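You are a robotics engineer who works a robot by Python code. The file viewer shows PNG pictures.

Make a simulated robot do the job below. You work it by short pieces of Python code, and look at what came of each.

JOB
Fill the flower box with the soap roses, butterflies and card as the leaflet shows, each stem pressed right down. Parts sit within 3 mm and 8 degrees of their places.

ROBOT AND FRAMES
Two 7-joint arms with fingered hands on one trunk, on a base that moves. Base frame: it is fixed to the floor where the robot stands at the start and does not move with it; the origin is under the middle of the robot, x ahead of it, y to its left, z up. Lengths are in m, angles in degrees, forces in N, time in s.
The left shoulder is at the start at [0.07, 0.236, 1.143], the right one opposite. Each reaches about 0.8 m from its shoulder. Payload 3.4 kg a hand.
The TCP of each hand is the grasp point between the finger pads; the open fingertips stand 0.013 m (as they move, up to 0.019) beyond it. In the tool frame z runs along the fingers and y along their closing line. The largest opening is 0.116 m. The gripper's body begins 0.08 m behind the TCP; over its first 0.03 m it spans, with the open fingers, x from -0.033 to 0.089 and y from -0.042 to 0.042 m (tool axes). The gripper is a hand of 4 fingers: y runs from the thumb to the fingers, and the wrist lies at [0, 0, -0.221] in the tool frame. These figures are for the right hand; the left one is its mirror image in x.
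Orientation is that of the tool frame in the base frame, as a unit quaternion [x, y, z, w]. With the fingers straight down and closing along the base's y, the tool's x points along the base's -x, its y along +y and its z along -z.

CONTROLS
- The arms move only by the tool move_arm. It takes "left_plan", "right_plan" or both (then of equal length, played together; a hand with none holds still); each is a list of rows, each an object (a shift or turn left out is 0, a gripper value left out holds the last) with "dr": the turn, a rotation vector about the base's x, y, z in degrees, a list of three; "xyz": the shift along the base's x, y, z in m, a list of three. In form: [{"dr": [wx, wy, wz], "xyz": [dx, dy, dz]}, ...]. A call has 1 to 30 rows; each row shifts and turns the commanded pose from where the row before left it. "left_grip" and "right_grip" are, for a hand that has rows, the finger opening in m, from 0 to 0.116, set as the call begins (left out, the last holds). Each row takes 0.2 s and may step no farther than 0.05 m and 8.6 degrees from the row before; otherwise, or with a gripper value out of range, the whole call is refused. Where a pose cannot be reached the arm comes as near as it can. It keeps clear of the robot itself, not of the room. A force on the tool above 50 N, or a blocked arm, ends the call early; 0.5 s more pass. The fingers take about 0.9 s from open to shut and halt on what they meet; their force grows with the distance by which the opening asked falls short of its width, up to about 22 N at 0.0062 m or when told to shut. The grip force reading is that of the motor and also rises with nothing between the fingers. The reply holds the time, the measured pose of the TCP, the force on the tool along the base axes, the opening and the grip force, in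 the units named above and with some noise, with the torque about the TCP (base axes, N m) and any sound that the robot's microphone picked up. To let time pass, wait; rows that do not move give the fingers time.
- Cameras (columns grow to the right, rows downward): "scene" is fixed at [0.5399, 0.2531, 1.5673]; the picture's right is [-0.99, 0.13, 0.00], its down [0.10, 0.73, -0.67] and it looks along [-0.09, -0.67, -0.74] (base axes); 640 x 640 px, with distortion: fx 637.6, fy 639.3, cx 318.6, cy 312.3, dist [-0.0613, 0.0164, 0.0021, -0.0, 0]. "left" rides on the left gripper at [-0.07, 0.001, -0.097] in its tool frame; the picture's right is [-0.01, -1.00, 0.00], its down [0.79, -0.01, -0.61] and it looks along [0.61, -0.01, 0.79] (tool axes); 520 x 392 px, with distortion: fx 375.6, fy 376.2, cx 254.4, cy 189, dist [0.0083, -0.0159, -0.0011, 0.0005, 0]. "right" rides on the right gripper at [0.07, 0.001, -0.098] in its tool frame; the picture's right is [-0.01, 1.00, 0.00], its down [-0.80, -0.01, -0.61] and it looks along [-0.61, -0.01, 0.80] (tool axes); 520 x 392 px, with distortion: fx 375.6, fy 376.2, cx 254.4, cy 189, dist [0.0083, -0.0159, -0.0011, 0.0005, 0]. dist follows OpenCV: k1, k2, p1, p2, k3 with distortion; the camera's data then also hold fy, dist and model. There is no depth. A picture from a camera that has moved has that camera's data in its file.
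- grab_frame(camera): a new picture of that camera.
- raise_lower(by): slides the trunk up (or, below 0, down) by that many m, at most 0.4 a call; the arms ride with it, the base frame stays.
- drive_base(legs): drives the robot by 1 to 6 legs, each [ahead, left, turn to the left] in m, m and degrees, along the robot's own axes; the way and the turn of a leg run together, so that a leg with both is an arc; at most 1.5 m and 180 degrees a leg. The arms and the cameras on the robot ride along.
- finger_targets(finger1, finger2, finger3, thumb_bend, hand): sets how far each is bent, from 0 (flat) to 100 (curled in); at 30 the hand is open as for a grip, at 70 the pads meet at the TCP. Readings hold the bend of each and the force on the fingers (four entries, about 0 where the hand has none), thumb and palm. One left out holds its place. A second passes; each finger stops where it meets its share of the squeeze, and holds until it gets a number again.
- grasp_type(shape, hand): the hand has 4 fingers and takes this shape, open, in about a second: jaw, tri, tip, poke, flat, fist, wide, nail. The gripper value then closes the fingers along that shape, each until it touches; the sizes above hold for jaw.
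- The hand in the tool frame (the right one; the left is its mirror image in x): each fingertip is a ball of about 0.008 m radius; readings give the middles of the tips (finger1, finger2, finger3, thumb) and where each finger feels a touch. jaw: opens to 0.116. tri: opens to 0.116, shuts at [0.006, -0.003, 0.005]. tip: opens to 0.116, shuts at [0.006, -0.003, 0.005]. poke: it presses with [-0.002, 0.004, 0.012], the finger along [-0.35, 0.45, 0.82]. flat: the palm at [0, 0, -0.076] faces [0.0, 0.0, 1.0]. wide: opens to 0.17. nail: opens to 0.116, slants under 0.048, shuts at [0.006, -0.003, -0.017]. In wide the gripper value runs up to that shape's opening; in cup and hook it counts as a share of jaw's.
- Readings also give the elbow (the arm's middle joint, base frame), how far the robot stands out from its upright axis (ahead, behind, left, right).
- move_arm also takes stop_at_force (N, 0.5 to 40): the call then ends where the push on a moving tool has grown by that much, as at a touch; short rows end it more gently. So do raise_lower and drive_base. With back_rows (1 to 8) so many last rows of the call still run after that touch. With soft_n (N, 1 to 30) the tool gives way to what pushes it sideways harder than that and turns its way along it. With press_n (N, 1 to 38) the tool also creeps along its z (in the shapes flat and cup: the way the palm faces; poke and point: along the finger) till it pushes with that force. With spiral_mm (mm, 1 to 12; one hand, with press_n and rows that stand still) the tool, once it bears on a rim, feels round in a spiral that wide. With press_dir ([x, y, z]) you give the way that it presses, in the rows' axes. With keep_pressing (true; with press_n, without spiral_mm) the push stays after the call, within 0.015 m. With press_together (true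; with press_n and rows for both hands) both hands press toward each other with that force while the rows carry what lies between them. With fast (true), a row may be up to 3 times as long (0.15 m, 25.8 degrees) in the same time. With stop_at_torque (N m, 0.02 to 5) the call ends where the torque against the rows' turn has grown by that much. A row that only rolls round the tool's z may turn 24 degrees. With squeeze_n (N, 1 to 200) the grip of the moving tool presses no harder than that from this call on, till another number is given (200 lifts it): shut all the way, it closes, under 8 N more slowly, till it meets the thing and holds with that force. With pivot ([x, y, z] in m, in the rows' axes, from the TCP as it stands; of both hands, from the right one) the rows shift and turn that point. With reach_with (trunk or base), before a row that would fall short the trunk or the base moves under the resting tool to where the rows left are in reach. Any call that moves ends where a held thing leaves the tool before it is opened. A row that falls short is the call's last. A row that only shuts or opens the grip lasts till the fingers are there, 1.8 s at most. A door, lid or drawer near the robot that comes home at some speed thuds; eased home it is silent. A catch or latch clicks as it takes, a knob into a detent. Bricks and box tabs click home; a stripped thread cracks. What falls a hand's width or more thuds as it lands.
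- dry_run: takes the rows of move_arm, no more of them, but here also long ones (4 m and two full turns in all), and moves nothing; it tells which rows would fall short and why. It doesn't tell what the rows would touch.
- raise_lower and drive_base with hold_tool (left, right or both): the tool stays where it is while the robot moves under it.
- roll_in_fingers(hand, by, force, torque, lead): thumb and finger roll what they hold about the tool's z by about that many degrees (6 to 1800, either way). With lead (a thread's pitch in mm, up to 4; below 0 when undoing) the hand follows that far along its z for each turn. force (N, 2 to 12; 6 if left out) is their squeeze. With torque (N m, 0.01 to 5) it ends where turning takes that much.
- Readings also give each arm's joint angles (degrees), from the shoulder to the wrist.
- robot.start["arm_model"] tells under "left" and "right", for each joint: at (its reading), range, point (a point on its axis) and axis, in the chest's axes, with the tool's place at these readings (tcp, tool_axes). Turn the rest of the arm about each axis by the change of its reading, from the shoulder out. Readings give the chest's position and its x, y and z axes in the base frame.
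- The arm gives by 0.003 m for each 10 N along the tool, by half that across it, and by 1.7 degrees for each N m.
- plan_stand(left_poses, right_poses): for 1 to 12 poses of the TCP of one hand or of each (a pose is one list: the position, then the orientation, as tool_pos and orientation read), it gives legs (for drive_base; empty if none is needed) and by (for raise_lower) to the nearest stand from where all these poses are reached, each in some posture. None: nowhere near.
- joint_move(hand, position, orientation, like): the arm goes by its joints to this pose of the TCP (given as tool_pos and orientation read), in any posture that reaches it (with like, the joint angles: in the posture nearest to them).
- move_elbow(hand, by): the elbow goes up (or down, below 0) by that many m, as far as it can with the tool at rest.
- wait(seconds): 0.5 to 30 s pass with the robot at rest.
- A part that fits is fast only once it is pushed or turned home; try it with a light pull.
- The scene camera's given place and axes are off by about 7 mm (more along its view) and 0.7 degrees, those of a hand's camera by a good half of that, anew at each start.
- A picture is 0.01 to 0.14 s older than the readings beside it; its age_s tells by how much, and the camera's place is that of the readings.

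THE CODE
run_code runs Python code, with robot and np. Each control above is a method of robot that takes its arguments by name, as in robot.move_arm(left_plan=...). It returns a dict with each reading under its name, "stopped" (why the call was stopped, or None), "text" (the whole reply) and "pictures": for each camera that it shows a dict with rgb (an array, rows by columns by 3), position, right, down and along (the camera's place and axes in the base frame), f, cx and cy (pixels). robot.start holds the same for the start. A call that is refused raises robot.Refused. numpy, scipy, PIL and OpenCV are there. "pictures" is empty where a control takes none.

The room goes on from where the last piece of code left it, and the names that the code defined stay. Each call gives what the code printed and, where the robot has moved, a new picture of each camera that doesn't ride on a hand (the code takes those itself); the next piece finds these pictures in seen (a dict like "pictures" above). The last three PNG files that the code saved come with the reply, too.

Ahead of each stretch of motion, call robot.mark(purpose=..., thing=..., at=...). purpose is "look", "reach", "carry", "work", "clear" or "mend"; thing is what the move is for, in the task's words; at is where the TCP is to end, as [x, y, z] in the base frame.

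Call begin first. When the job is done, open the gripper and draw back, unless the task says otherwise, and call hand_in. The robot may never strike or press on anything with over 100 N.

Request:
begin()

```text
The code runs in /workdir/runs/start0.
time_s: 0.0
left_tool_pos: [0.4117, -0.0109, 1.0406]
left_orientation: [0.0, 1.0, 0.001, 0.0]
left_ft_force: [0.7, 0.2, -0.1]
left_ft_torque: [-0.02, 0.0, -0.02]
left_finger_gap: 0.1157
left_grip_force: 0.0
left_shape: jaw
left_bend: [30.0, 30.0, 30.0, 30.0]
left_finger forces: [0.0, 0.1, 0.0, 0.0, 0.0, 0.0]
left_fingertips: [[-0.0194, 0.0656, 0.0056], [0.0185, 0.0658, 0.0053], [0.0186, -0.0667, 0.0053], [-0.0188, -0.0662, 0.0048]]
left_joint angles: [95.2, 13.6, -74.6, 94.2, -83.7, 106.1, -7.9]
left_elbow: [0.3416, 0.2745, 1.1745]
right_tool_pos: [0.3917, -0.4342, 1.0553]
right_orientation: [0.0, 1.0, 0.0, 0.0]
right_ft_force: [0.7, -0.3, -0.2]
right_ft_torque: [-0.03, 0.02, 0.02]
right_finger_gap: 0.116
right_grip_force: 0.1
right_shape: jaw
right_bend: [30.0, 30.0, 30.0, 30.0]
right_finger forces: [0.0, 0.0, 0.0, 0.0, 0.0, 0.0]
right_fingertips: [[0.0183, 0.0659, 0.0049], [-0.0195, 0.0656, 0.0063], [-0.019, -0.0662, 0.0048], [0.0186, -0.0664, 0.0044]]
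right_joint angles: [0.1, 105.3, 13.7, 104.7, 108.4, -98.9, -72.0]
right_elbow: [0.0973, -0.4974, 1.2207]
trunk travel left (down, up): [-0.65, 0.29]
robot x, y, heading: [0.0041, -0.0021, 0.1]
stands out: [0.507, 0.263, 0.334, 0.567]
chest position: [0.0021, -0.0016, 1.1429]
chest axes: [[1.0, 0.0, -0.0024], [0.0, 1.0, 0.0016], [0.0024, -0.0016, 1.0]]
at 0 s; pictures: scene
```

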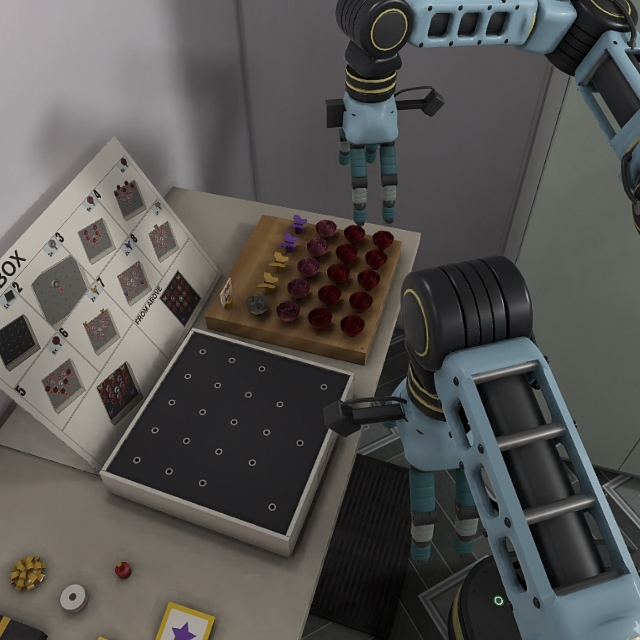

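```python
from PIL import Image
import cv2, json
print(robot.start.keys())
def save(p,name,scale=1,crop=None):
    im=Image.fromarray(p['rgb'] if isinstance(p,dict) else p)
    if crop: im=im.crop(crop)
    if scale!=1: im=im.resize((int(im.width*scale),int(im.height*scale)),Image.LANCZOS)
    im.save(name)
r=robot.grab_frame(camera='left'); print(r['text']); L0=r['pictures']['left']
r=robot.grab_frame(camera='right'); R0=r['pictures']['right']
r=robot.grab_frame(camera='scene'); S0=r['pictures']['scene']
for p in (L0,R0,S0): print({k:v for k,v in p.items() if k!='rgb'})
save(L0,'l.png',2);save(R0,'r.png',2);save(S0,'s.png',4,(0,120,260,480))
print(robot.start['arm_model'])
```

```text
dict_keys(['stopped', 'text', 'time_s', 'left_tool_pos', 'left_orientation', 'left_ft_force', 'left_ft_torque', 'left_finger_gap', 'left_grip_force', 'left_shape', 'left_bend', 'left_finger forces', 'left_fingertips', 'left_joint angles', 'left_elbow', 'right_tool_pos', 'right_orientation', 'right_ft_force', 'right_ft_torque', 'right_finger_gap', 'right_grip_force', 'right_shape', 'right_bend', 'right_finger forces', 'right_fingertips', 'right_joint angles', 'right_elbow', 'trunk travel left (down, up)', 'robot x, y, heading', 'stands out', 'chest position', 'chest axes', 'pictures', 'arm_model'])
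taken
{'position': array([ 0.481 , -0.0109,  1.1399]), 'right': array([ 9.5e-03, -1.0e+00,  4.0e-04]), 'down': array([-0.7948, -0.0072,  0.6068]), 'along': array([-0.6068, -0.006 , -0.7949]), 'f': 375.6, 'cx': 254.4, 'cy': 189.0, 'fy': 376.2, 'dist': array([ 0.0083, -0.0159, -0.0011,  0.0005,  0.    ]), 'model': 'radial', 'age_s': 0.113}
{'position': array([ 0.3227, -0.4322,  1.1529]), 'right': array([7.6e-03, 1.0e+00, 6.0e-04]), 'down': array([ 0.7959, -0.0063,  0.6055]), 'along': array([ 0.6055, -0.0042, -0.7959]), 'f': 375.6, 'cx': 254.4, 'cy': 189.0, 'fy': 376.2, 'dist': array([ 0.0083, -0.0159, -0.0011,  0.0005,  0.    ]), 'model': 'radial', 'age_s': 0.121}
{'position': array([0.5399, 0.2531, 1.5673]), 'right': array([-0.9916,  0.1295,  0.    ]), 'down': array([ 0.0958,  0.7335, -0.6729]), 'along': array([-0.0871, -0.6672, -0.7398]), 'f': 637.6, 'cx': 318.6, 'cy': 312.3, 'fy': 639.3, 'dist': array([-0.0613,  0.0164,  0.0021, -0.    ,  0.    ]), 'model': 'radial', 'age_s': 0.095}
{'left': {'at': [95.16, 13.61, -74.55, 94.2, -83.69, 106.13, -7.86], 'range': [[-66.0, 170.0], [-23.0, 147.0], [-147.0, 147.0], [2.0, 144.0], [-164.0, 164.0], [-115.0, 115.0], [-172.0, 172.0]], 'point': [[0.0673, 0.171, 0.0], [0.0673, 0.2379, -0.0001], [0.1467, 0.2572, 0.0072], [0.3377, 0.2754, 0.0325], [0.3784, 0.1878, 0.0629], [0.4052, -0.0085, 0.1208], [0.4055, -0.0086, 0.0658]], 'axis': [[0.0, -1.0, 0.0016], [-0.0922, 0.0015, 0.9957], [-0.9678, -0.2354, -0.0893], [0.1513, -0.2603, -0.9536], [-0.1298, 0.9511, -0.2803], [0.9906, 0.1365, 0.0046], [-0.0049, 0.0018, 1.0]], 'slides': [False, False, False, False, False, False, False], 'tcp': [0.4063, -0.0089, -0.1007], 'tool_axes': [[-1.0, 0.0002, -0.0049], [0.0002, 1.0, -0.0018], [0.0049, -0.0018, -1.0]]}, 'right': {'at': [0.12, 105.25, 13.67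, 104.72, 108.4, -98.88, -72.0], 'range': [[-66.0, 170.0], [-23.0, 147.0], [-147.0, 147.0], [2.0, 144.0], [-164.0, 164.0], [-115.0, 115.0], [-172.0, 172.0]], 'point': [[0.0673, -0.1674, 0.0005], [0.0673, -0.2343, 0.0006], [0.0672, -0.3134, 0.0223], [0.0948, -0.4963, 0.0796], [0.193, -0.4929, 0.1039], [0.3868, -0.4299, 0.1364], [0.3871, -0.43, 0.0814]], 'axis': [[0.0, -1.0, 0.0016], [-1.0, 0.0, -0.0044], [-0.0012, -0.9644, 0.2646], [-0.2405, 0.2571, 0.936], [0.9391, 0.3055, 0.1574], [0.3088, -0.9511, 0.0033], [0.0039, -0.0022, -1.0]], 'slides': [False, False, False, False, False, False, False], 'tcp': [0.3877, -0.4303, -0.085], 'tool_axes': [[-1.0, 0.0001, -0.0039], [0.0001, 1.0, -0.0022], [0.0039, -0.0022, -1.0]]}}
at 0 s; pictures: l.png, r.png, s.png
```

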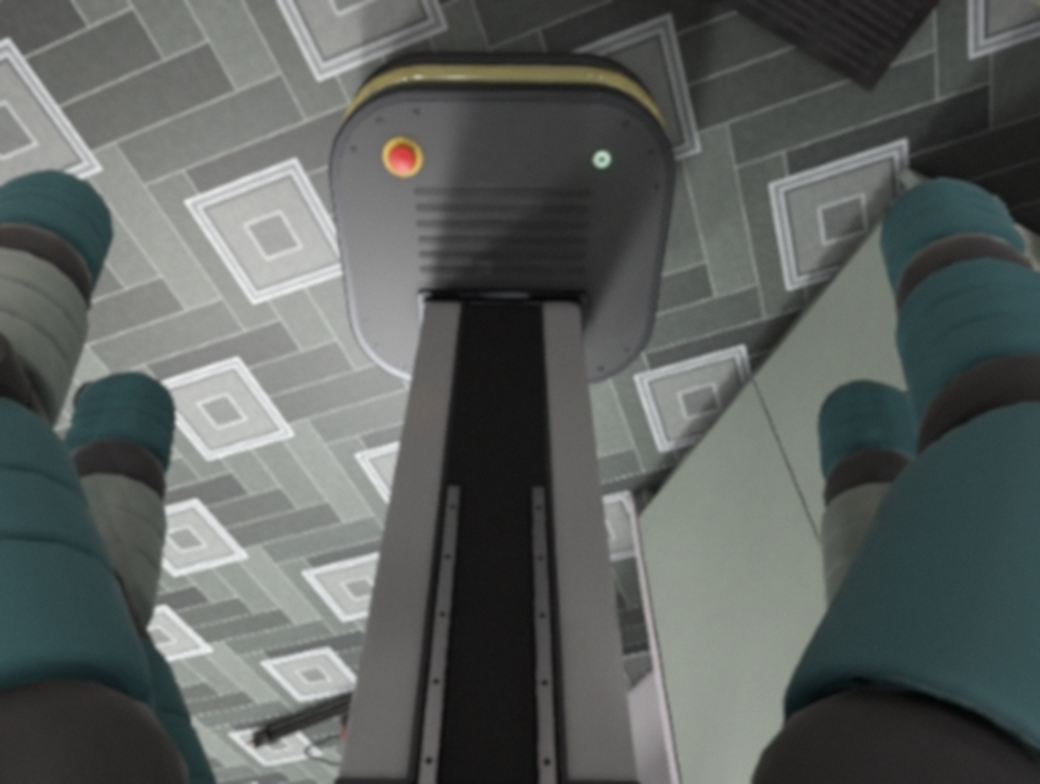

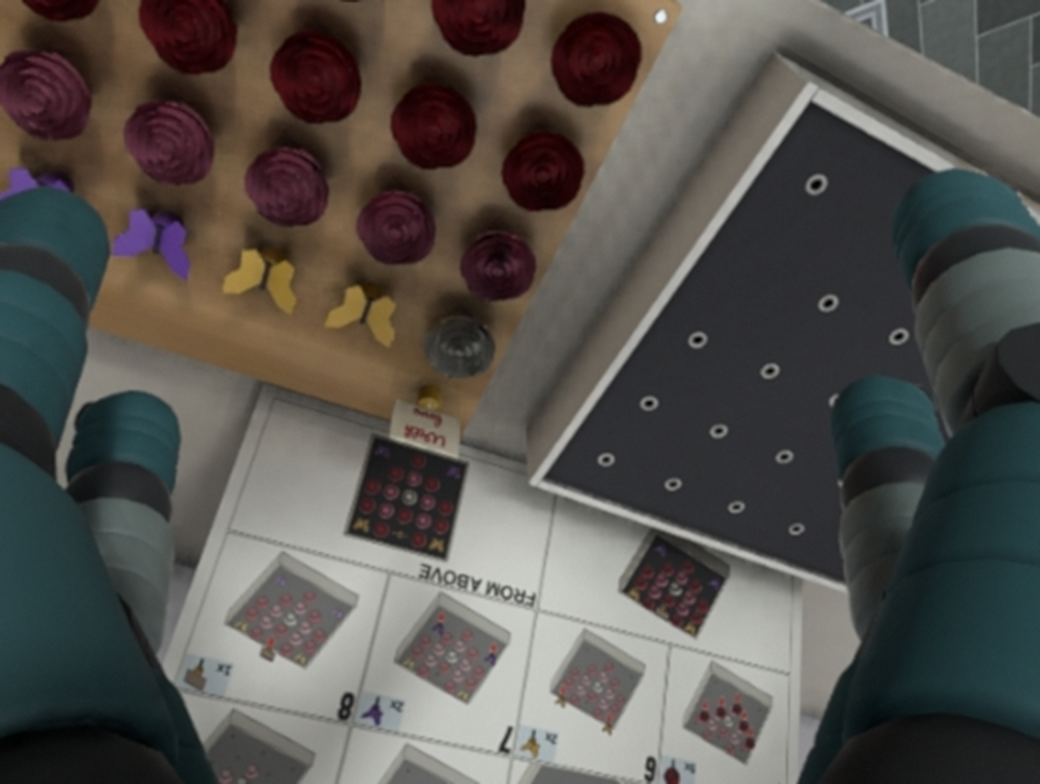

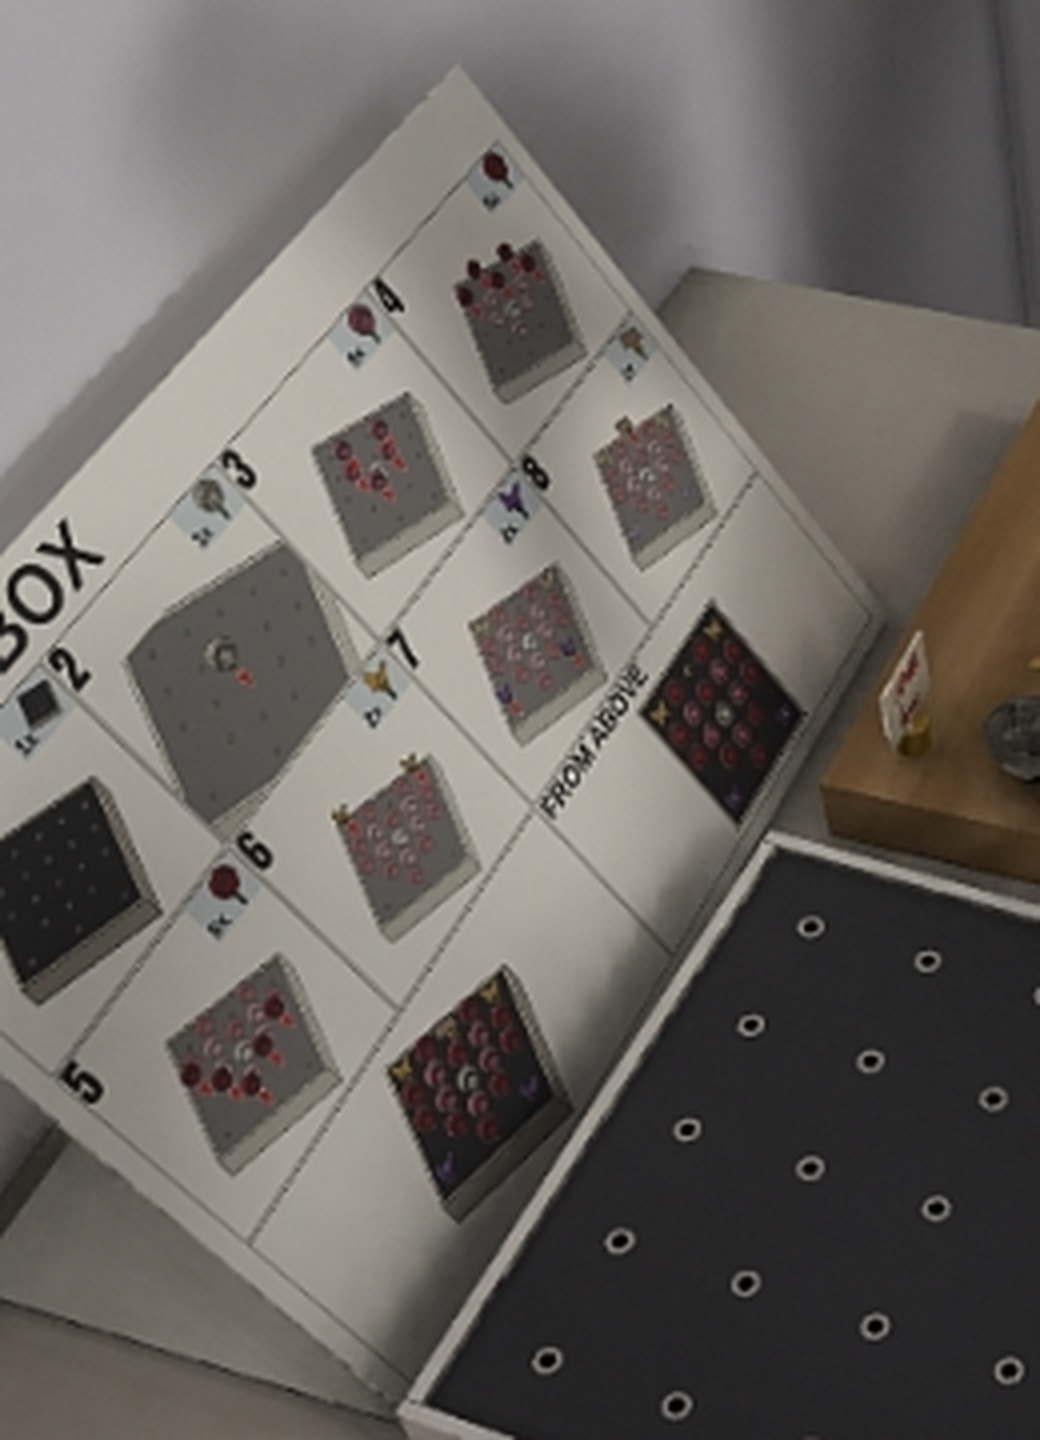

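```python
def grab(cam,n=1):
    ps=[robot.grab_frame(camera=cam)['pictures'][cam] for i in range(n)]
    p=dict(ps[-1]); p['rgb']=np.clip(np.mean([q['rgb'].astype(float) for q in ps],0)+.5,0,255).astype(np.uint8)
    for k in ('position','right','down','along'):
        p[k]=np.mean([q[k] for q in ps],0)
    return p
S0=grab('scene',8); R0=grab('right',8)
def ray(p,uv):
    K=np.array([[p['f'],0,p['cx']],[0,p.get('fy',p['f']),p['cy']],[0,0,1]])
    n=cv2.undistortPoints(np.array(uv,float).reshape(-1,1,2),K,np.array(p['dist'],float)).reshape(-1,2)
    d=n[:,:1]*p['right']+n[:,1:]*p['down']+p['along']
    d/=np.linalg.norm(d,axis=1,keepdims=True)
    return d if np.ndim(uv)>1 else d[0]
def proj(p,X):
    X=np.array(X,float); one=X.ndim==1; X=X.reshape(-1,3)-p['position']
    c=np.stack([X@p['right'],X@p['down'],X@p['along']],1)
    K=np.array([[p['f'],0,p['cx']],[0,p.get('fy',p['f']),p['cy']],[0,0,1]])
    uv=cv2.projectPoints(c,np.zeros(3),np.zeros(3),K,np.array(p['dist'],float))[0].reshape(-1,2)
    return uv[0] if one else uv
def onz(p,uv,z):
    d=ray(p,uv); 
    if d.ndim==1: return p['position']+d*(z-p['position'][2])/d[2]
    return p['position']+d*((z-p['position'][2])/d[:,2:3])
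def tri(obs):
    A=np.zeros((3,3));b=np.zeros(3)
    for p,uv in obs:
        d=ray(p,uv);M=np.eye(3)-np.outer(d,d);A+=M;b+=M@p['position']
    X=np.linalg.solve(A,b)
    return X,[round(float(np.linalg.norm(proj(p,X)-uv)),2) for p,uv in obs]
save(S0,'s.png',4,(90,320,370,570))
save(S0,'s2.png',5,(195,200,415,380))
save(np.rot90(R0['rgb'],2).copy(),'r.png',4,(100,0,450,210))
np.set_printoptions(precision=4,suppress=True)
```

```text
at 0 s; pictures: s.png, s2.png, r.png
```

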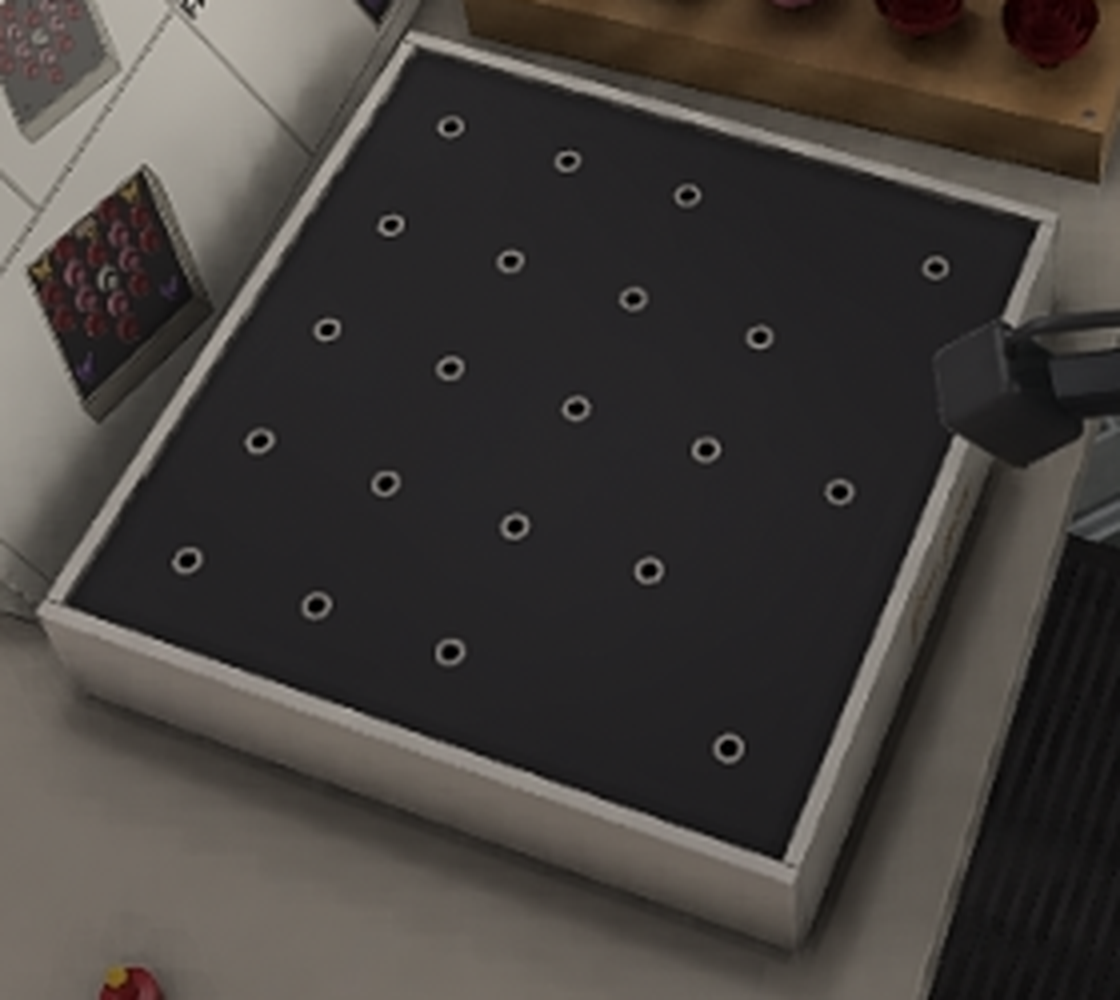

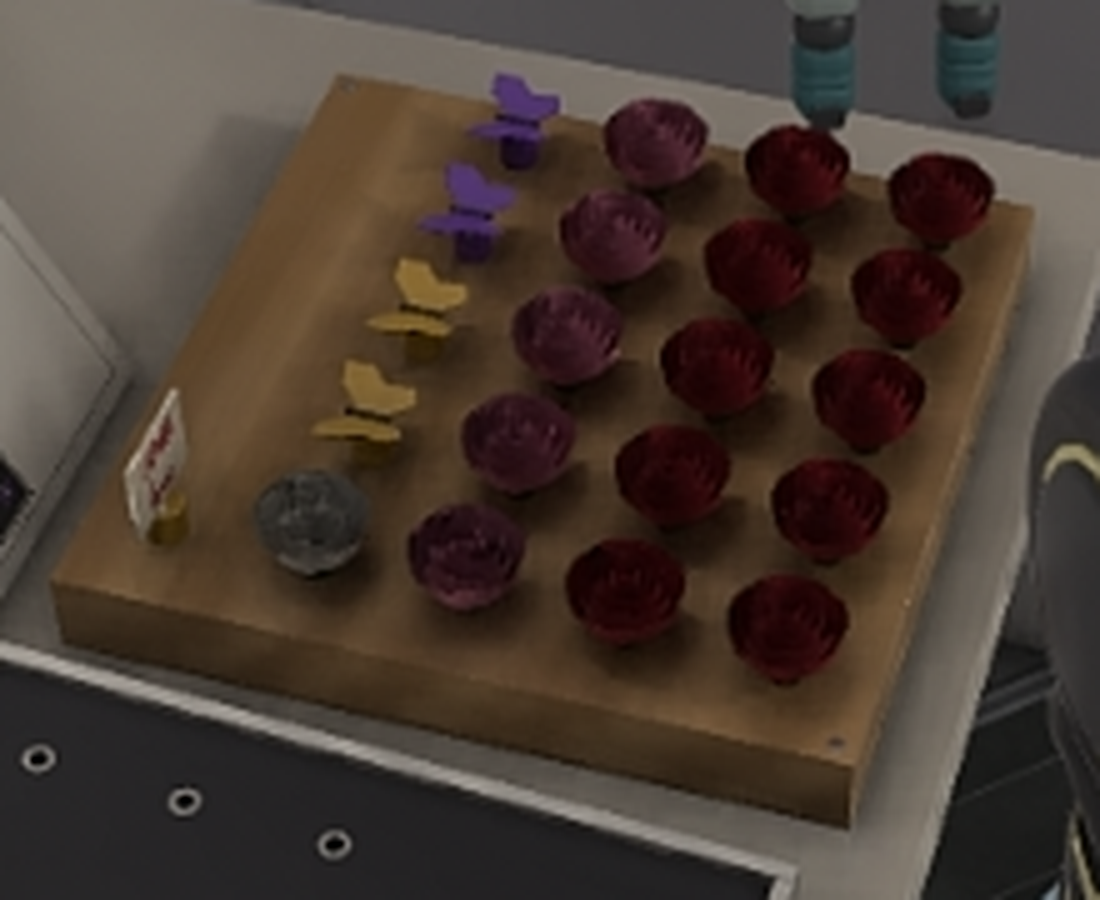

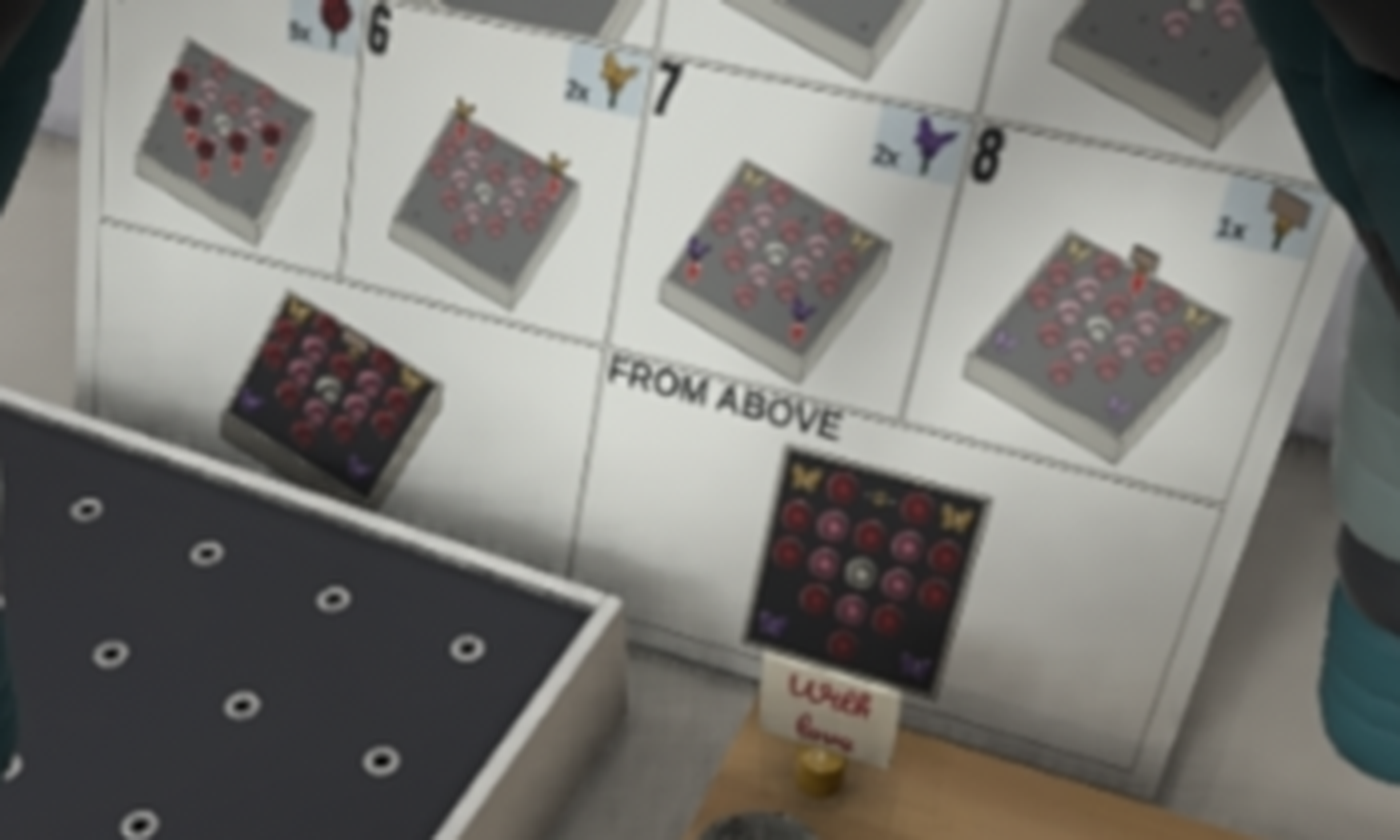

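```python
from scipy import ndimage as ndi
from scipy.optimize import least_squares
def ringc(p,uv,r=7):
    g=p['rgb'].astype(float).mean(2); u,v=uv
    for it in range(5):
        x0,y0=int(round(u)),int(round(v))
        yy,xx=np.mgrid[y0-r-1:y0+r+2,x0-r-1:x0+r+2]
        ok=(xx>=0)&(yy>=0)&(xx<g.shape[1])&(yy<g.shape[0])
        if not ok.all(): return np.array([np.nan,np.nan])
        w=g[yy,xx]; m=((xx-u)**2+(yy-v)**2)<=r*r
        bg=np.median(w[~m]); ww=np.clip(w-bg-0.15*(w[m].max()-bg),0,None)*m
        u,v=(ww*xx).sum()/ww.sum(),(ww*yy).sum()/ww.sum()
    return np.array([u,v])
# grid index (row i from far to near, column j from robot-left to robot-right)
hs={(0,4):(451,127),(1,4):(568,161),(2,4):(688,195),(4,4):(935,267),
(0,3):(391,225),(1,3):(510,261),(2,3):(633,299),(3,3):(760,337),
(0,2):(327,329),(1,2):(450,368),(2,2):(576,408),(3,2):(706,449),(4,2):(839,492),
(0,1):(260,441),(1,1):(386,484),(2,1):(515,526),(3,1):(649,570),
(0,0):(188,560),(1,0):(316,605),(2,0):(450,652),(4,0):(729,748)}
HS={k:ringc(S0,(90+v[0]/4-.5,320+v[1]/4-.5),6) for k,v in hs.items()}
hr={(4,4):(816,184),(2,4):(697,340),(1,4):(649,403),(0,4):(606,459),(3,3):(828,303),(2,3):(770,371),(1,3):(718,431),(0,3):(673,484),(1,2):(784,457),(0,2):(737,507),(0,1):(796,528)}
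HR={k:ringc(R0,(v[0]/2-.5,v[1]/2-.5),8) for k,v in hr.items()}
for k in HR: print(k,*tri([(S0,HS[k]),(R0,HR[k])]))
# rectify plan
src=np.float32([[789,447],[992,496],[936,697],[745,641]])/4+[100,0]-.5
im=np.rot90(R0['rgb'],2).copy()
H=cv2.getPerspectiveTransform(src.astype(np.float32),np.float32([[50,50],[750,50],[750,750],[50,750]]))
a=cv2.warpPerspective(im,H,(800,800),flags=cv2.INTER_CUBIC)
src=np.float32([[641,712],[712,601],[806,712],[738,822]])/4+[0,120]-.5
H=cv2.getPerspectiveTransform(src.astype(np.float32),np.float32([[50,50],[750,50],[750,750],[50,750]]))
b=cv2.warpPerspective(S0['rgb'],H,(800,800),flags=cv2.INTER_CUBIC)
save(np.clip(np.hstack([a,b]).astype(float)*1.7,0,255).astype(np.uint8),'plan.png')
src=np.float32([[-60,520],[457,66],[885,612],[398,1415]])/4+[0,120]-.5
# whole leaflet from panel corners
src=np.float32([[50,657],[498,140],[872,617],[670,955]])/4+[0,120]-.5
save(np.clip(S0['rgb'].astype(float)*1.5,0,255).astype(np.uint8),'s.png',8,(70,150,190,270))
```

```text
(4, 4) [ 0.465  -0.2858  0.811 ] [1.81, 2.95]
(2, 4) [ 0.5522 -0.3298  0.8128] [2.19, 3.01]
(1, 4) [ 0.5957 -0.3516  0.8134] [2.23, 2.88]
(0, 4) [ 0.6391 -0.3734  0.8142] [2.32, 2.85]
(3, 3) [ 0.531  -0.2638  0.8111] [1.87, 2.59]
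(2, 3) [ 0.5744 -0.2859  0.8123] [2.01, 2.58]
(1, 3) [ 0.6179 -0.3079  0.8135] [2.14, 2.6]
(0, 3) [ 0.6612 -0.3297  0.8141] [2.35, 2.72]
(1, 2) [ 0.6397 -0.2642  0.8131] [1.86, 2.11]
(0, 2) [ 0.6834 -0.2861  0.8137] [2.12, 2.3]
(0, 1) [ 0.7055 -0.2423  0.8135] [2.08, 2.12]
at 0 s; pictures: plan.png, s.png
```

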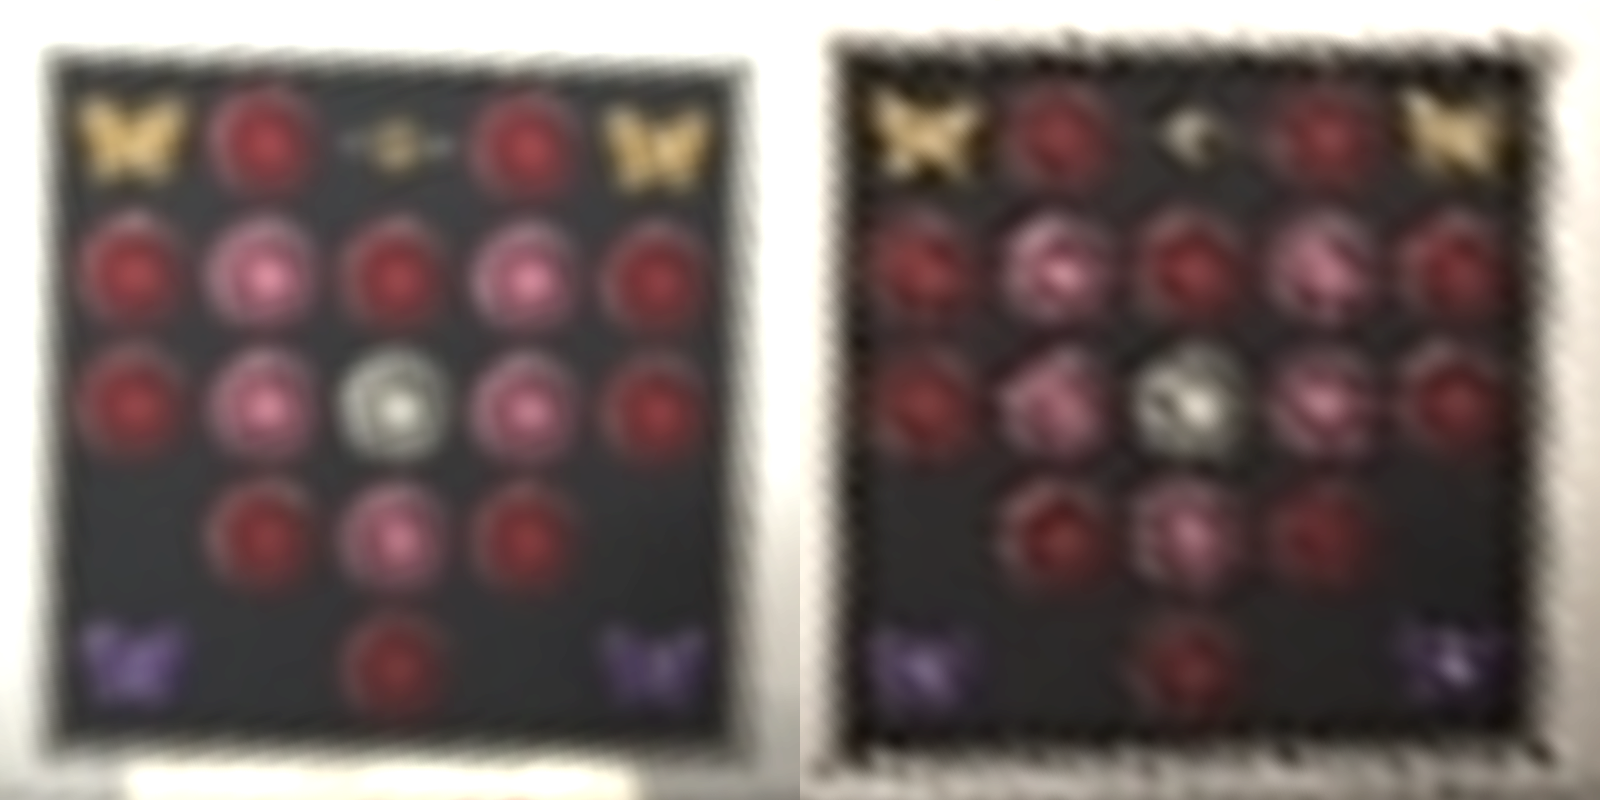

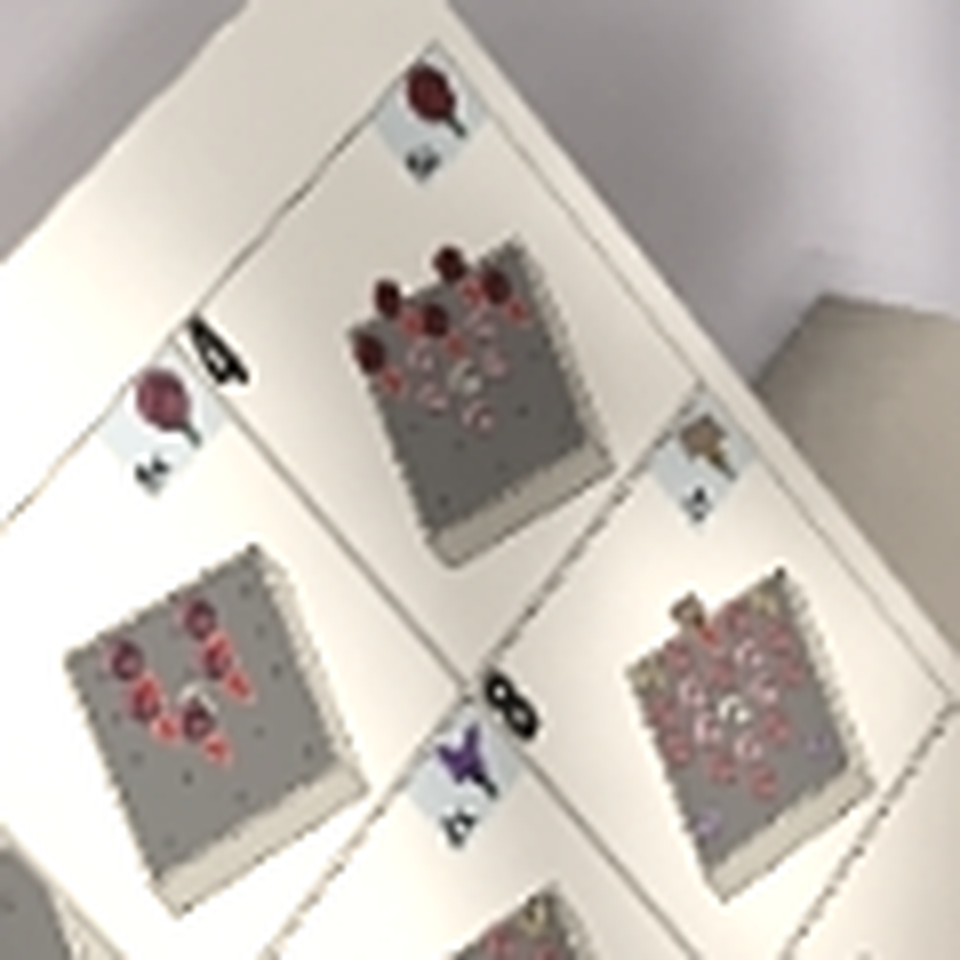

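```python
def br(p,g=0.65):
    a=p['rgb'] if isinstance(p,dict) else p
    return (255*(a/255.)**g).astype(np.uint8)
save(br(R0),'r.png',4,(0,0,350,260))
save(br(S0),'s.png',10,(205,205,325,335))
save(br(S0),'s2.png',10,(300,215,410,370))
```

```text
at 0 s; pictures: r.png, s.png, s2.png
```

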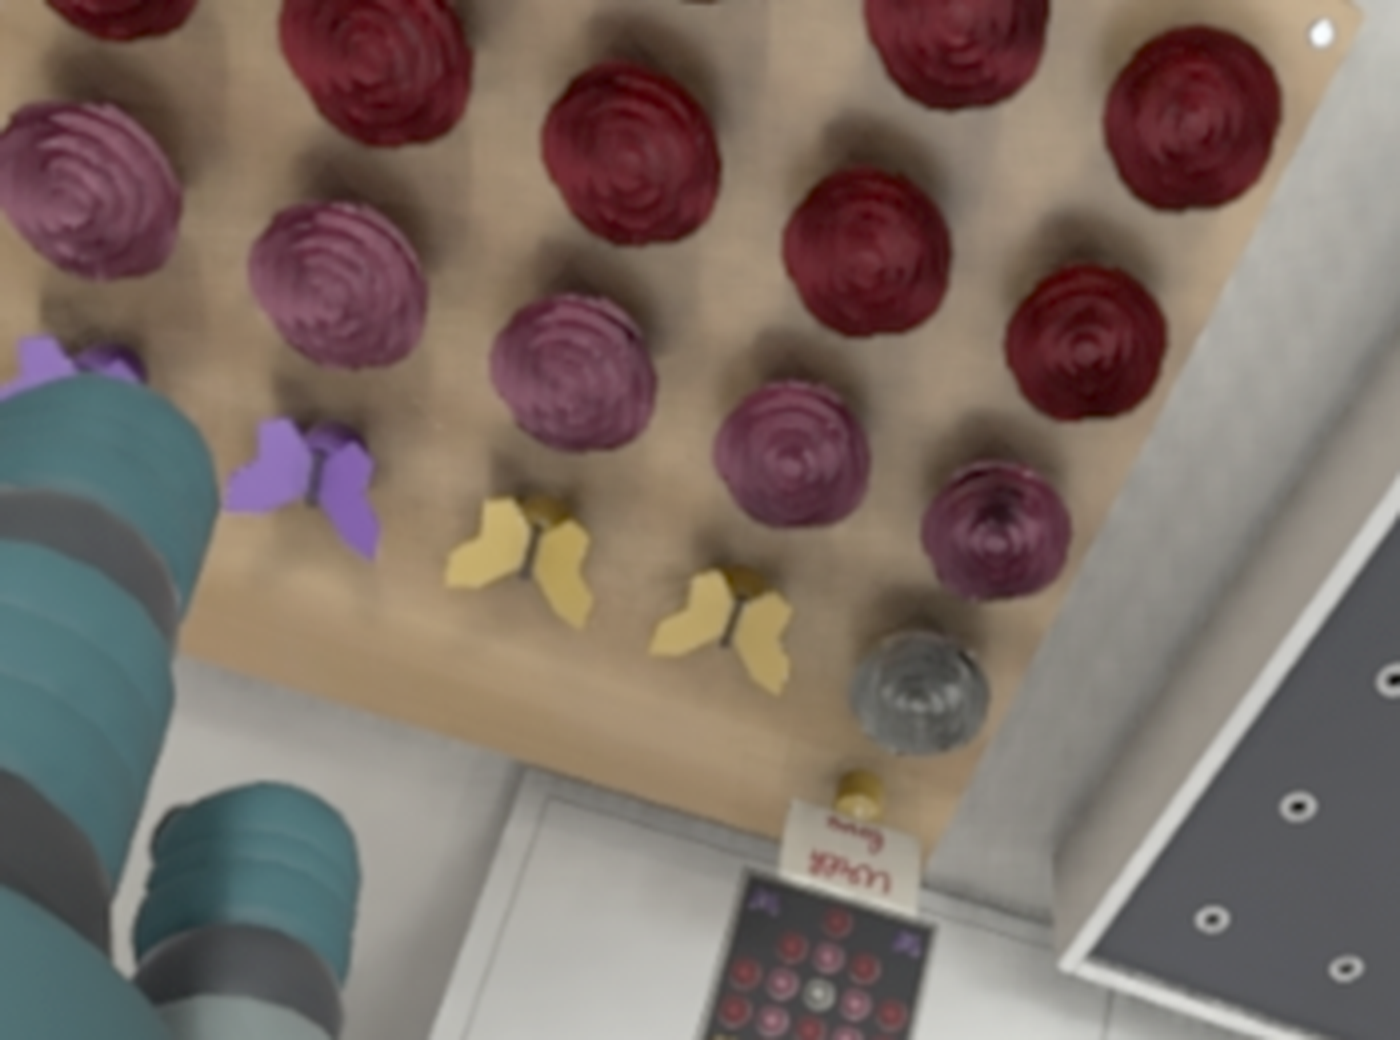

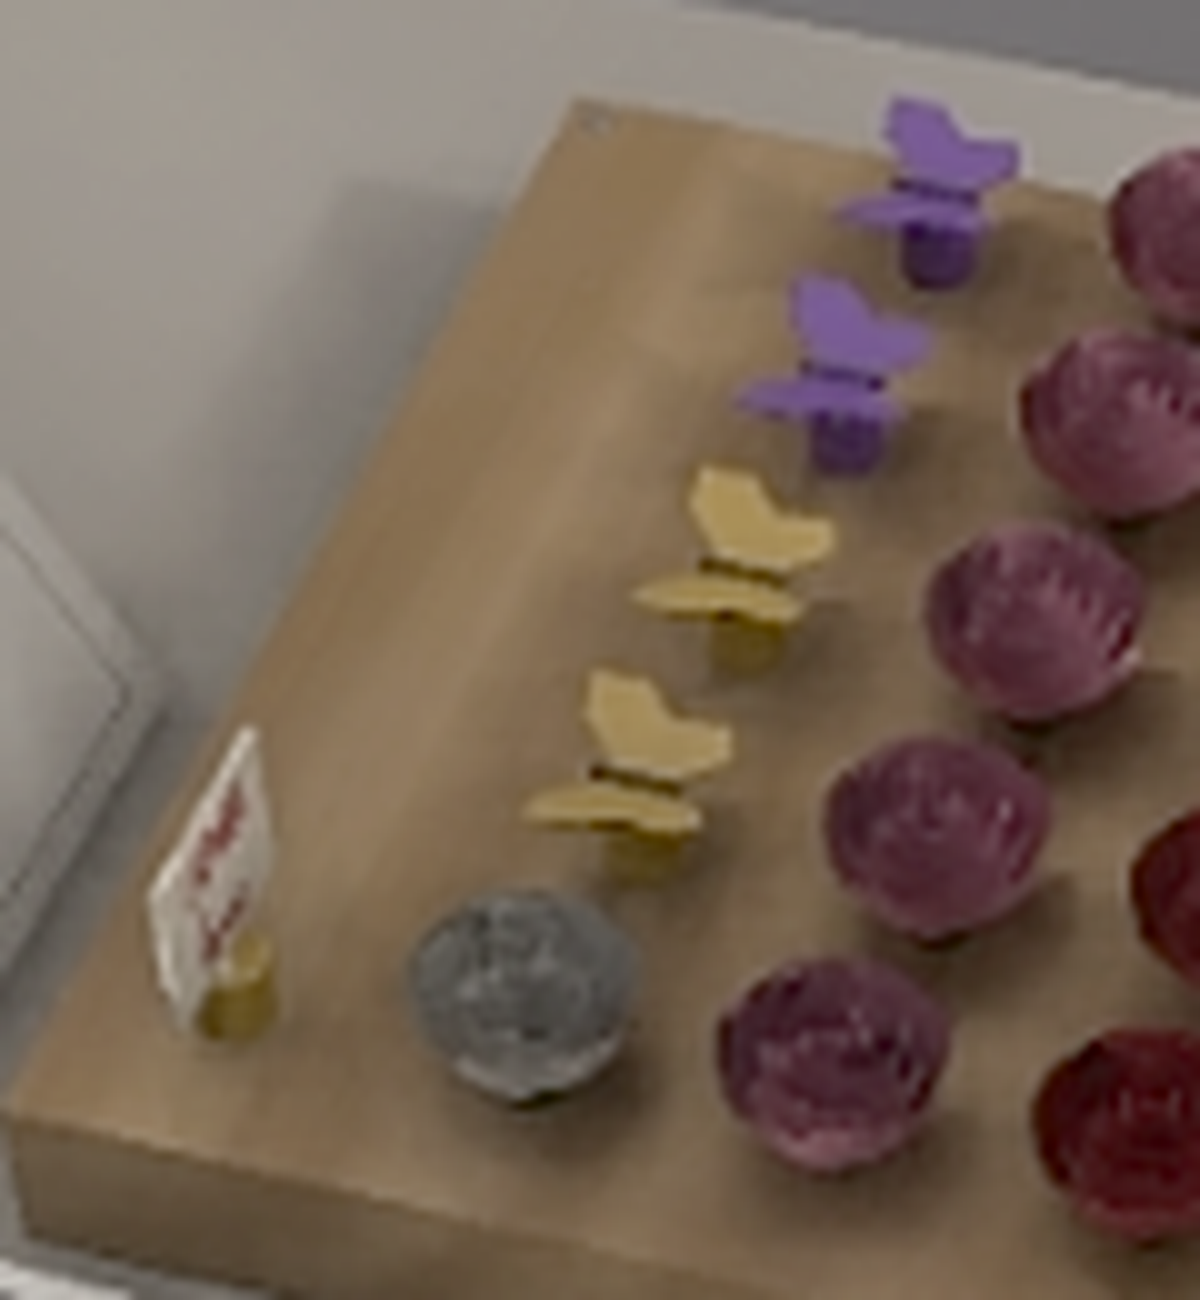

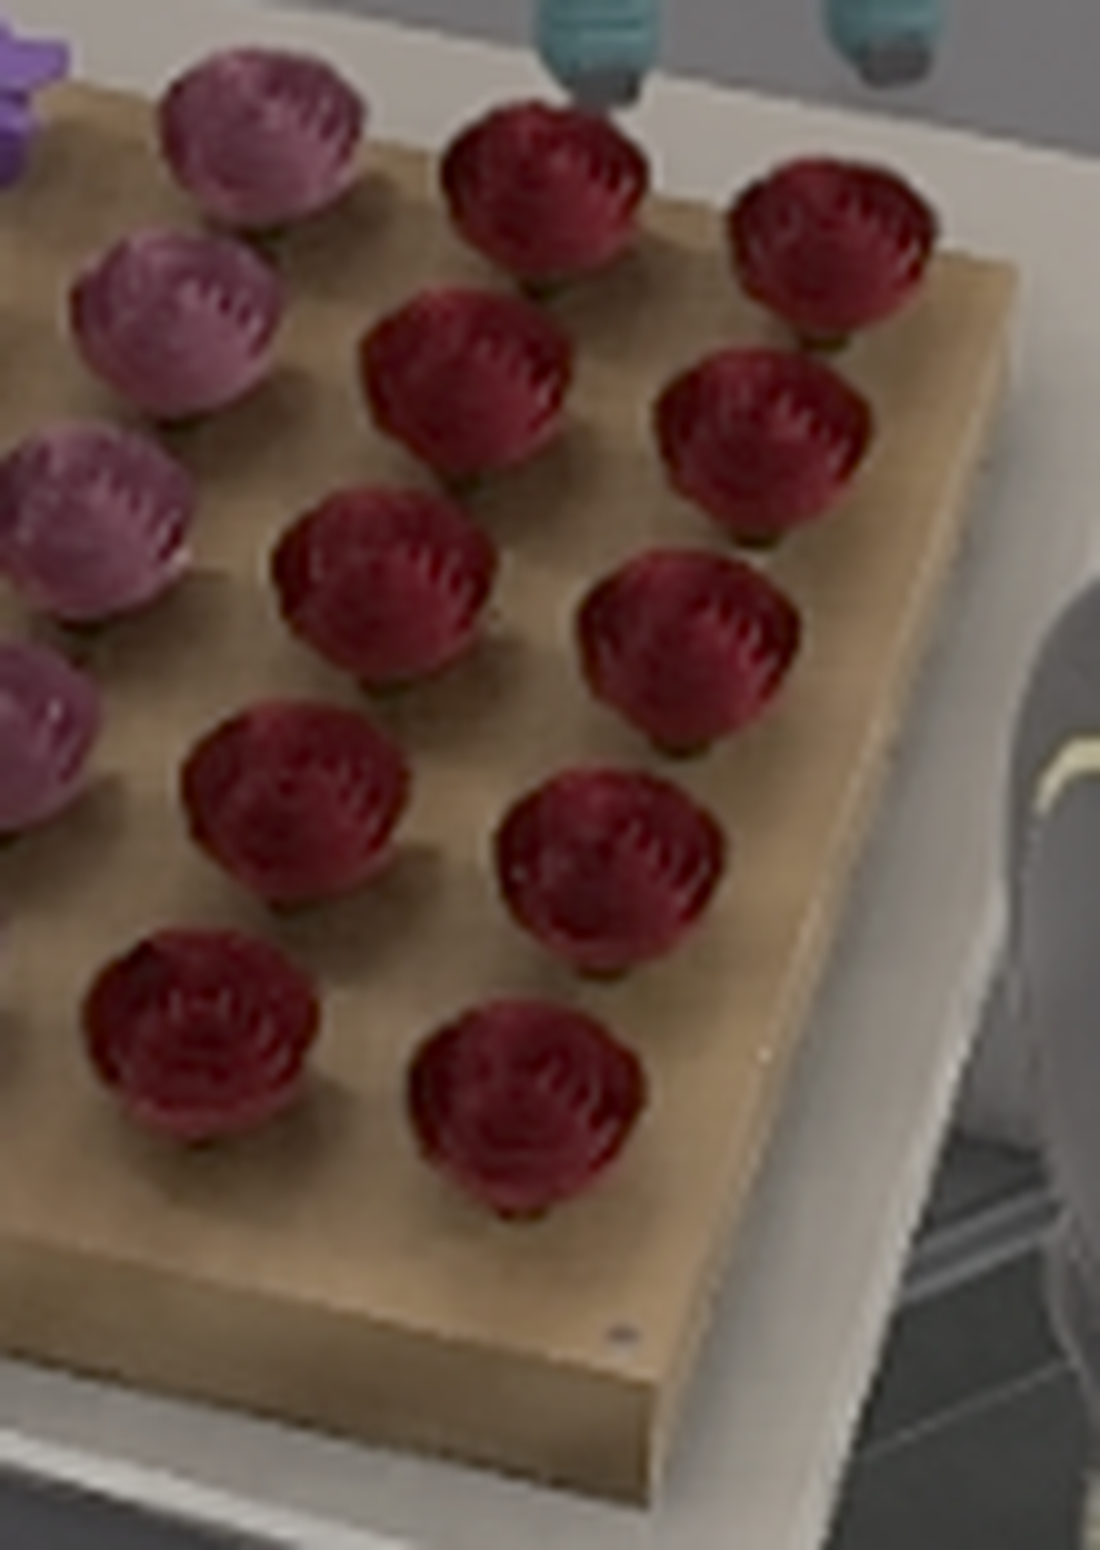

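```python
from scipy.spatial.transform import Rotation as Rot
def adj(p,d):
    q=dict(p); R=Rot.from_rotvec(d[3:6]).as_matrix()
    q['position']=p['position']+d[:3]
    for k in ('right','down','along'): q[k]=R@p[k]
    return q
def gridp(g,i,j):
    c,s=np.cos(g[3]),np.sin(g[3]); a=(2-i)*g[4]; b=(2-j)*g[4]
    return np.array([g[0]+c*a-s*b,g[1]+s*a+c*b,g[2]])
r4=lambda x,y:np.array([x/4-.5,y/4-.5])
s1=lambda x,y:np.array([205+x/10-.5,205+y/10-.5])
s2=lambda x,y:np.array([300+x/10-.5,215+y/10-.5])
F={'screw':(s2(622,1334),r4(1322,33)),
'bcorner':(s2(660,1384),r4(1363,15)),
'y1 body':(s1(637,779),r4(735,622)),'y2 body':(s1(745,573),r4(531,551)),'p1 body':(s1(842,376),r4(317,477)),
'y1 tipL':(s1(522,808),r4(781,695)),'y1 tipR':(s1(591,670),r4(650,655)),
'y2 tipL':(s1(630,596),r4(586,629)),'y2 tipR':(s1(702,465),r4(444,585)),
'p1 tipL':(s1(733,400),r4(375,560)),
'card base':(s1(238,1015),r4(858,785)),
'red40':(s2(526,1085),r4(1193,119)),'red30':(s2(202,1015),r4(1086,343)),'red31':(s2(296,785),r4(867,253)),'red32':(s2(385,572),r4(632,155)),
'pink0':(s1(833,1045),r4(996,531)),'pink1':(s1(938,822),r4(793,455)),'pink2':(s1(1035,607),r4(573,373)),'silver':(s1(525,978),r4(921,693))}
good=['screw','y1 body','y2 body','p1 body','y1 tipL','y1 tipR','y2 tipL','y2 tipR']
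def res(x):
    S=adj(S0,x[:6]);R=adj(R0,x[6:12]);g=x[12:17];o=[]
    o+=list(x[:3]/0.005)+list(x[3:6]/np.radians(.45))+list(x[6:9]/0.0025)+list(x[9:12]/np.radians(.3))
    for k,uv in HS.items(): o+=list((proj(S,gridp(g,*k))-uv)/.15)
    for k,uv in HR.items(): o+=list((proj(R,gridp(g,*k))-uv)/.15)
    for n,k in enumerate(good):
        X=x[17+3*n:20+3*n]; o+=list((proj(S,X)-F[k][0])/.5)+list((proj(R,X)-F[k][1])/.5)
    return np.array(o)
x0=np.r_[np.zeros(12),0.596,-0.242,0.812,np.radians(-26.7),0.049,np.concatenate([tri([(S0,F[k][0]),(R0,F[k][1])])[0] for k in good])]
sol=least_squares(res,x0,x_scale=0.001);x=sol.x
print(sol.cost,x[:17],np.degrees(x[15]),np.sqrt(np.diag(np.linalg.inv(sol.jac.T@sol.jac)))[:17])
Sa=adj(S0,x[:6]);Ra=adj(R0,x[6:12]);G=x[12:17].copy()
def tob(X):
    c,s=np.cos(G[3]),np.sin(G[3]);d=X-G[:3];return np.array([c*d[0]+s*d[1],-s*d[0]+c*d[1],X[2]])
for k,(a,b) in F.items():
    X,e=tri([(Sa,a),(Ra,b)]);print(k,X,e,tob(X))
print('box corner',tri([(Sa,np.array([90+409/4-.5,320+31/4-.5])),(Ra,r4(1058,966))]))
print('box corner',tri([(Sa,np.array([90+1058/4-.5,320+215/4-.5])),(Ra,np.array([811/2-.5,83/2-.5]))]))
print('rose dia',(1281-1104)/4/375.6*((tri([(Sa,F['red40'][0]),(Ra,F['red40'][1])])[0]-Ra['position'])@Ra['along']))
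```

```text
18.127180768451993 [-0.0047 -0.0009  0.0039  0.0013 -0.007   0.0059  0.0012  0.0002 -0.001
  0.0104  0.0063 -0.0059  0.5981 -0.2416  0.8132 -0.4682  0.049 ] -26.825661062485008 [0.0033 0.0044 0.0034 0.0014 0.0015 0.0039 0.0023 0.0024 0.0023 0.0019
 0.0016 0.0039 0.0028 0.0025 0.0037 0.0039 0.0003]
screw [ 0.3959 -0.3631  0.7948] [0.05, 0.08] [-0.1256 -0.1997  0.7948]
bcorner [ 0.3921 -0.354   0.7933] [0.44, 0.85] [-0.1331 -0.1933  0.7933]
y1 body [ 0.5309 -0.5057  0.8149] [0.08, 0.08] [ 0.0592 -0.2661  0.8149]
y2 body [ 0.5091 -0.5546  0.814 ] [0.16, 0.29] [ 0.0618 -0.3195  0.814 ]
p1 body [ 0.4877 -0.6025  0.8144] [0.06, 0.11] [ 0.0643 -0.3719  0.8144]
y1 tipL [ 0.5502 -0.4952  0.8211] [0.16, 0.23] [ 0.0717 -0.2479  0.8211]
y1 tipR [ 0.5371 -0.5279  0.82  ] [0.15, 0.25] [ 0.0747 -0.283   0.82  ]
y2 tipL [ 0.5288 -0.5432  0.821 ] [0.27, 0.42] [ 0.0743 -0.3004  0.821 ]
y2 tipR [ 0.5146 -0.576   0.8206] [0.23, 0.43] [ 0.0764 -0.3361  0.8206]
p1 tipL [ 0.5076 -0.5918  0.8205] [0.05, 0.02] [ 0.0773 -0.3533  0.8205]
card base [ 0.6009 -0.4803  0.7946] [0.22, 0.31] [ 0.1102 -0.2118  0.7946]
red40 [ 0.4069 -0.3934  0.8209] [0.16, 0.36] [-0.1021 -0.2218  0.8209]
red30 [ 0.4552 -0.4151  0.8201] [0.21, 0.38] [-0.0492 -0.2193  0.8201]
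red31 [ 0.4338 -0.4636  0.8197] [0.09, 0.14] [-0.0465 -0.2722  0.8197]
red32 [ 0.4123 -0.5118  0.819 ] [0.1, 0.16] [-0.0439 -0.325   0.819 ]
pink0 [ 0.5036 -0.437   0.8194] [0.39, 0.63] [ 0.0038 -0.217   0.8194]
pink1 [ 0.4821 -0.4851  0.8189] [0.16, 0.26] [ 0.0064 -0.2696  0.8189]
pink2 [ 0.4605 -0.5337  0.8192] [0.14, 0.22] [ 0.009  -0.3228  0.8192]
silver [ 0.5518 -0.4581  0.8193] [0.32, 0.47] [ 0.0564 -0.2141  0.8193]
box corner (array([ 0.6571, -0.421 ,  0.8166]), [0.15, 0.17])
box corner (array([ 0.419 , -0.2998,  0.8171]), [0.14, 0.31])
rose dia 0.03706721730271418
at 0 s; pictures: none, as the robot has not moved
```

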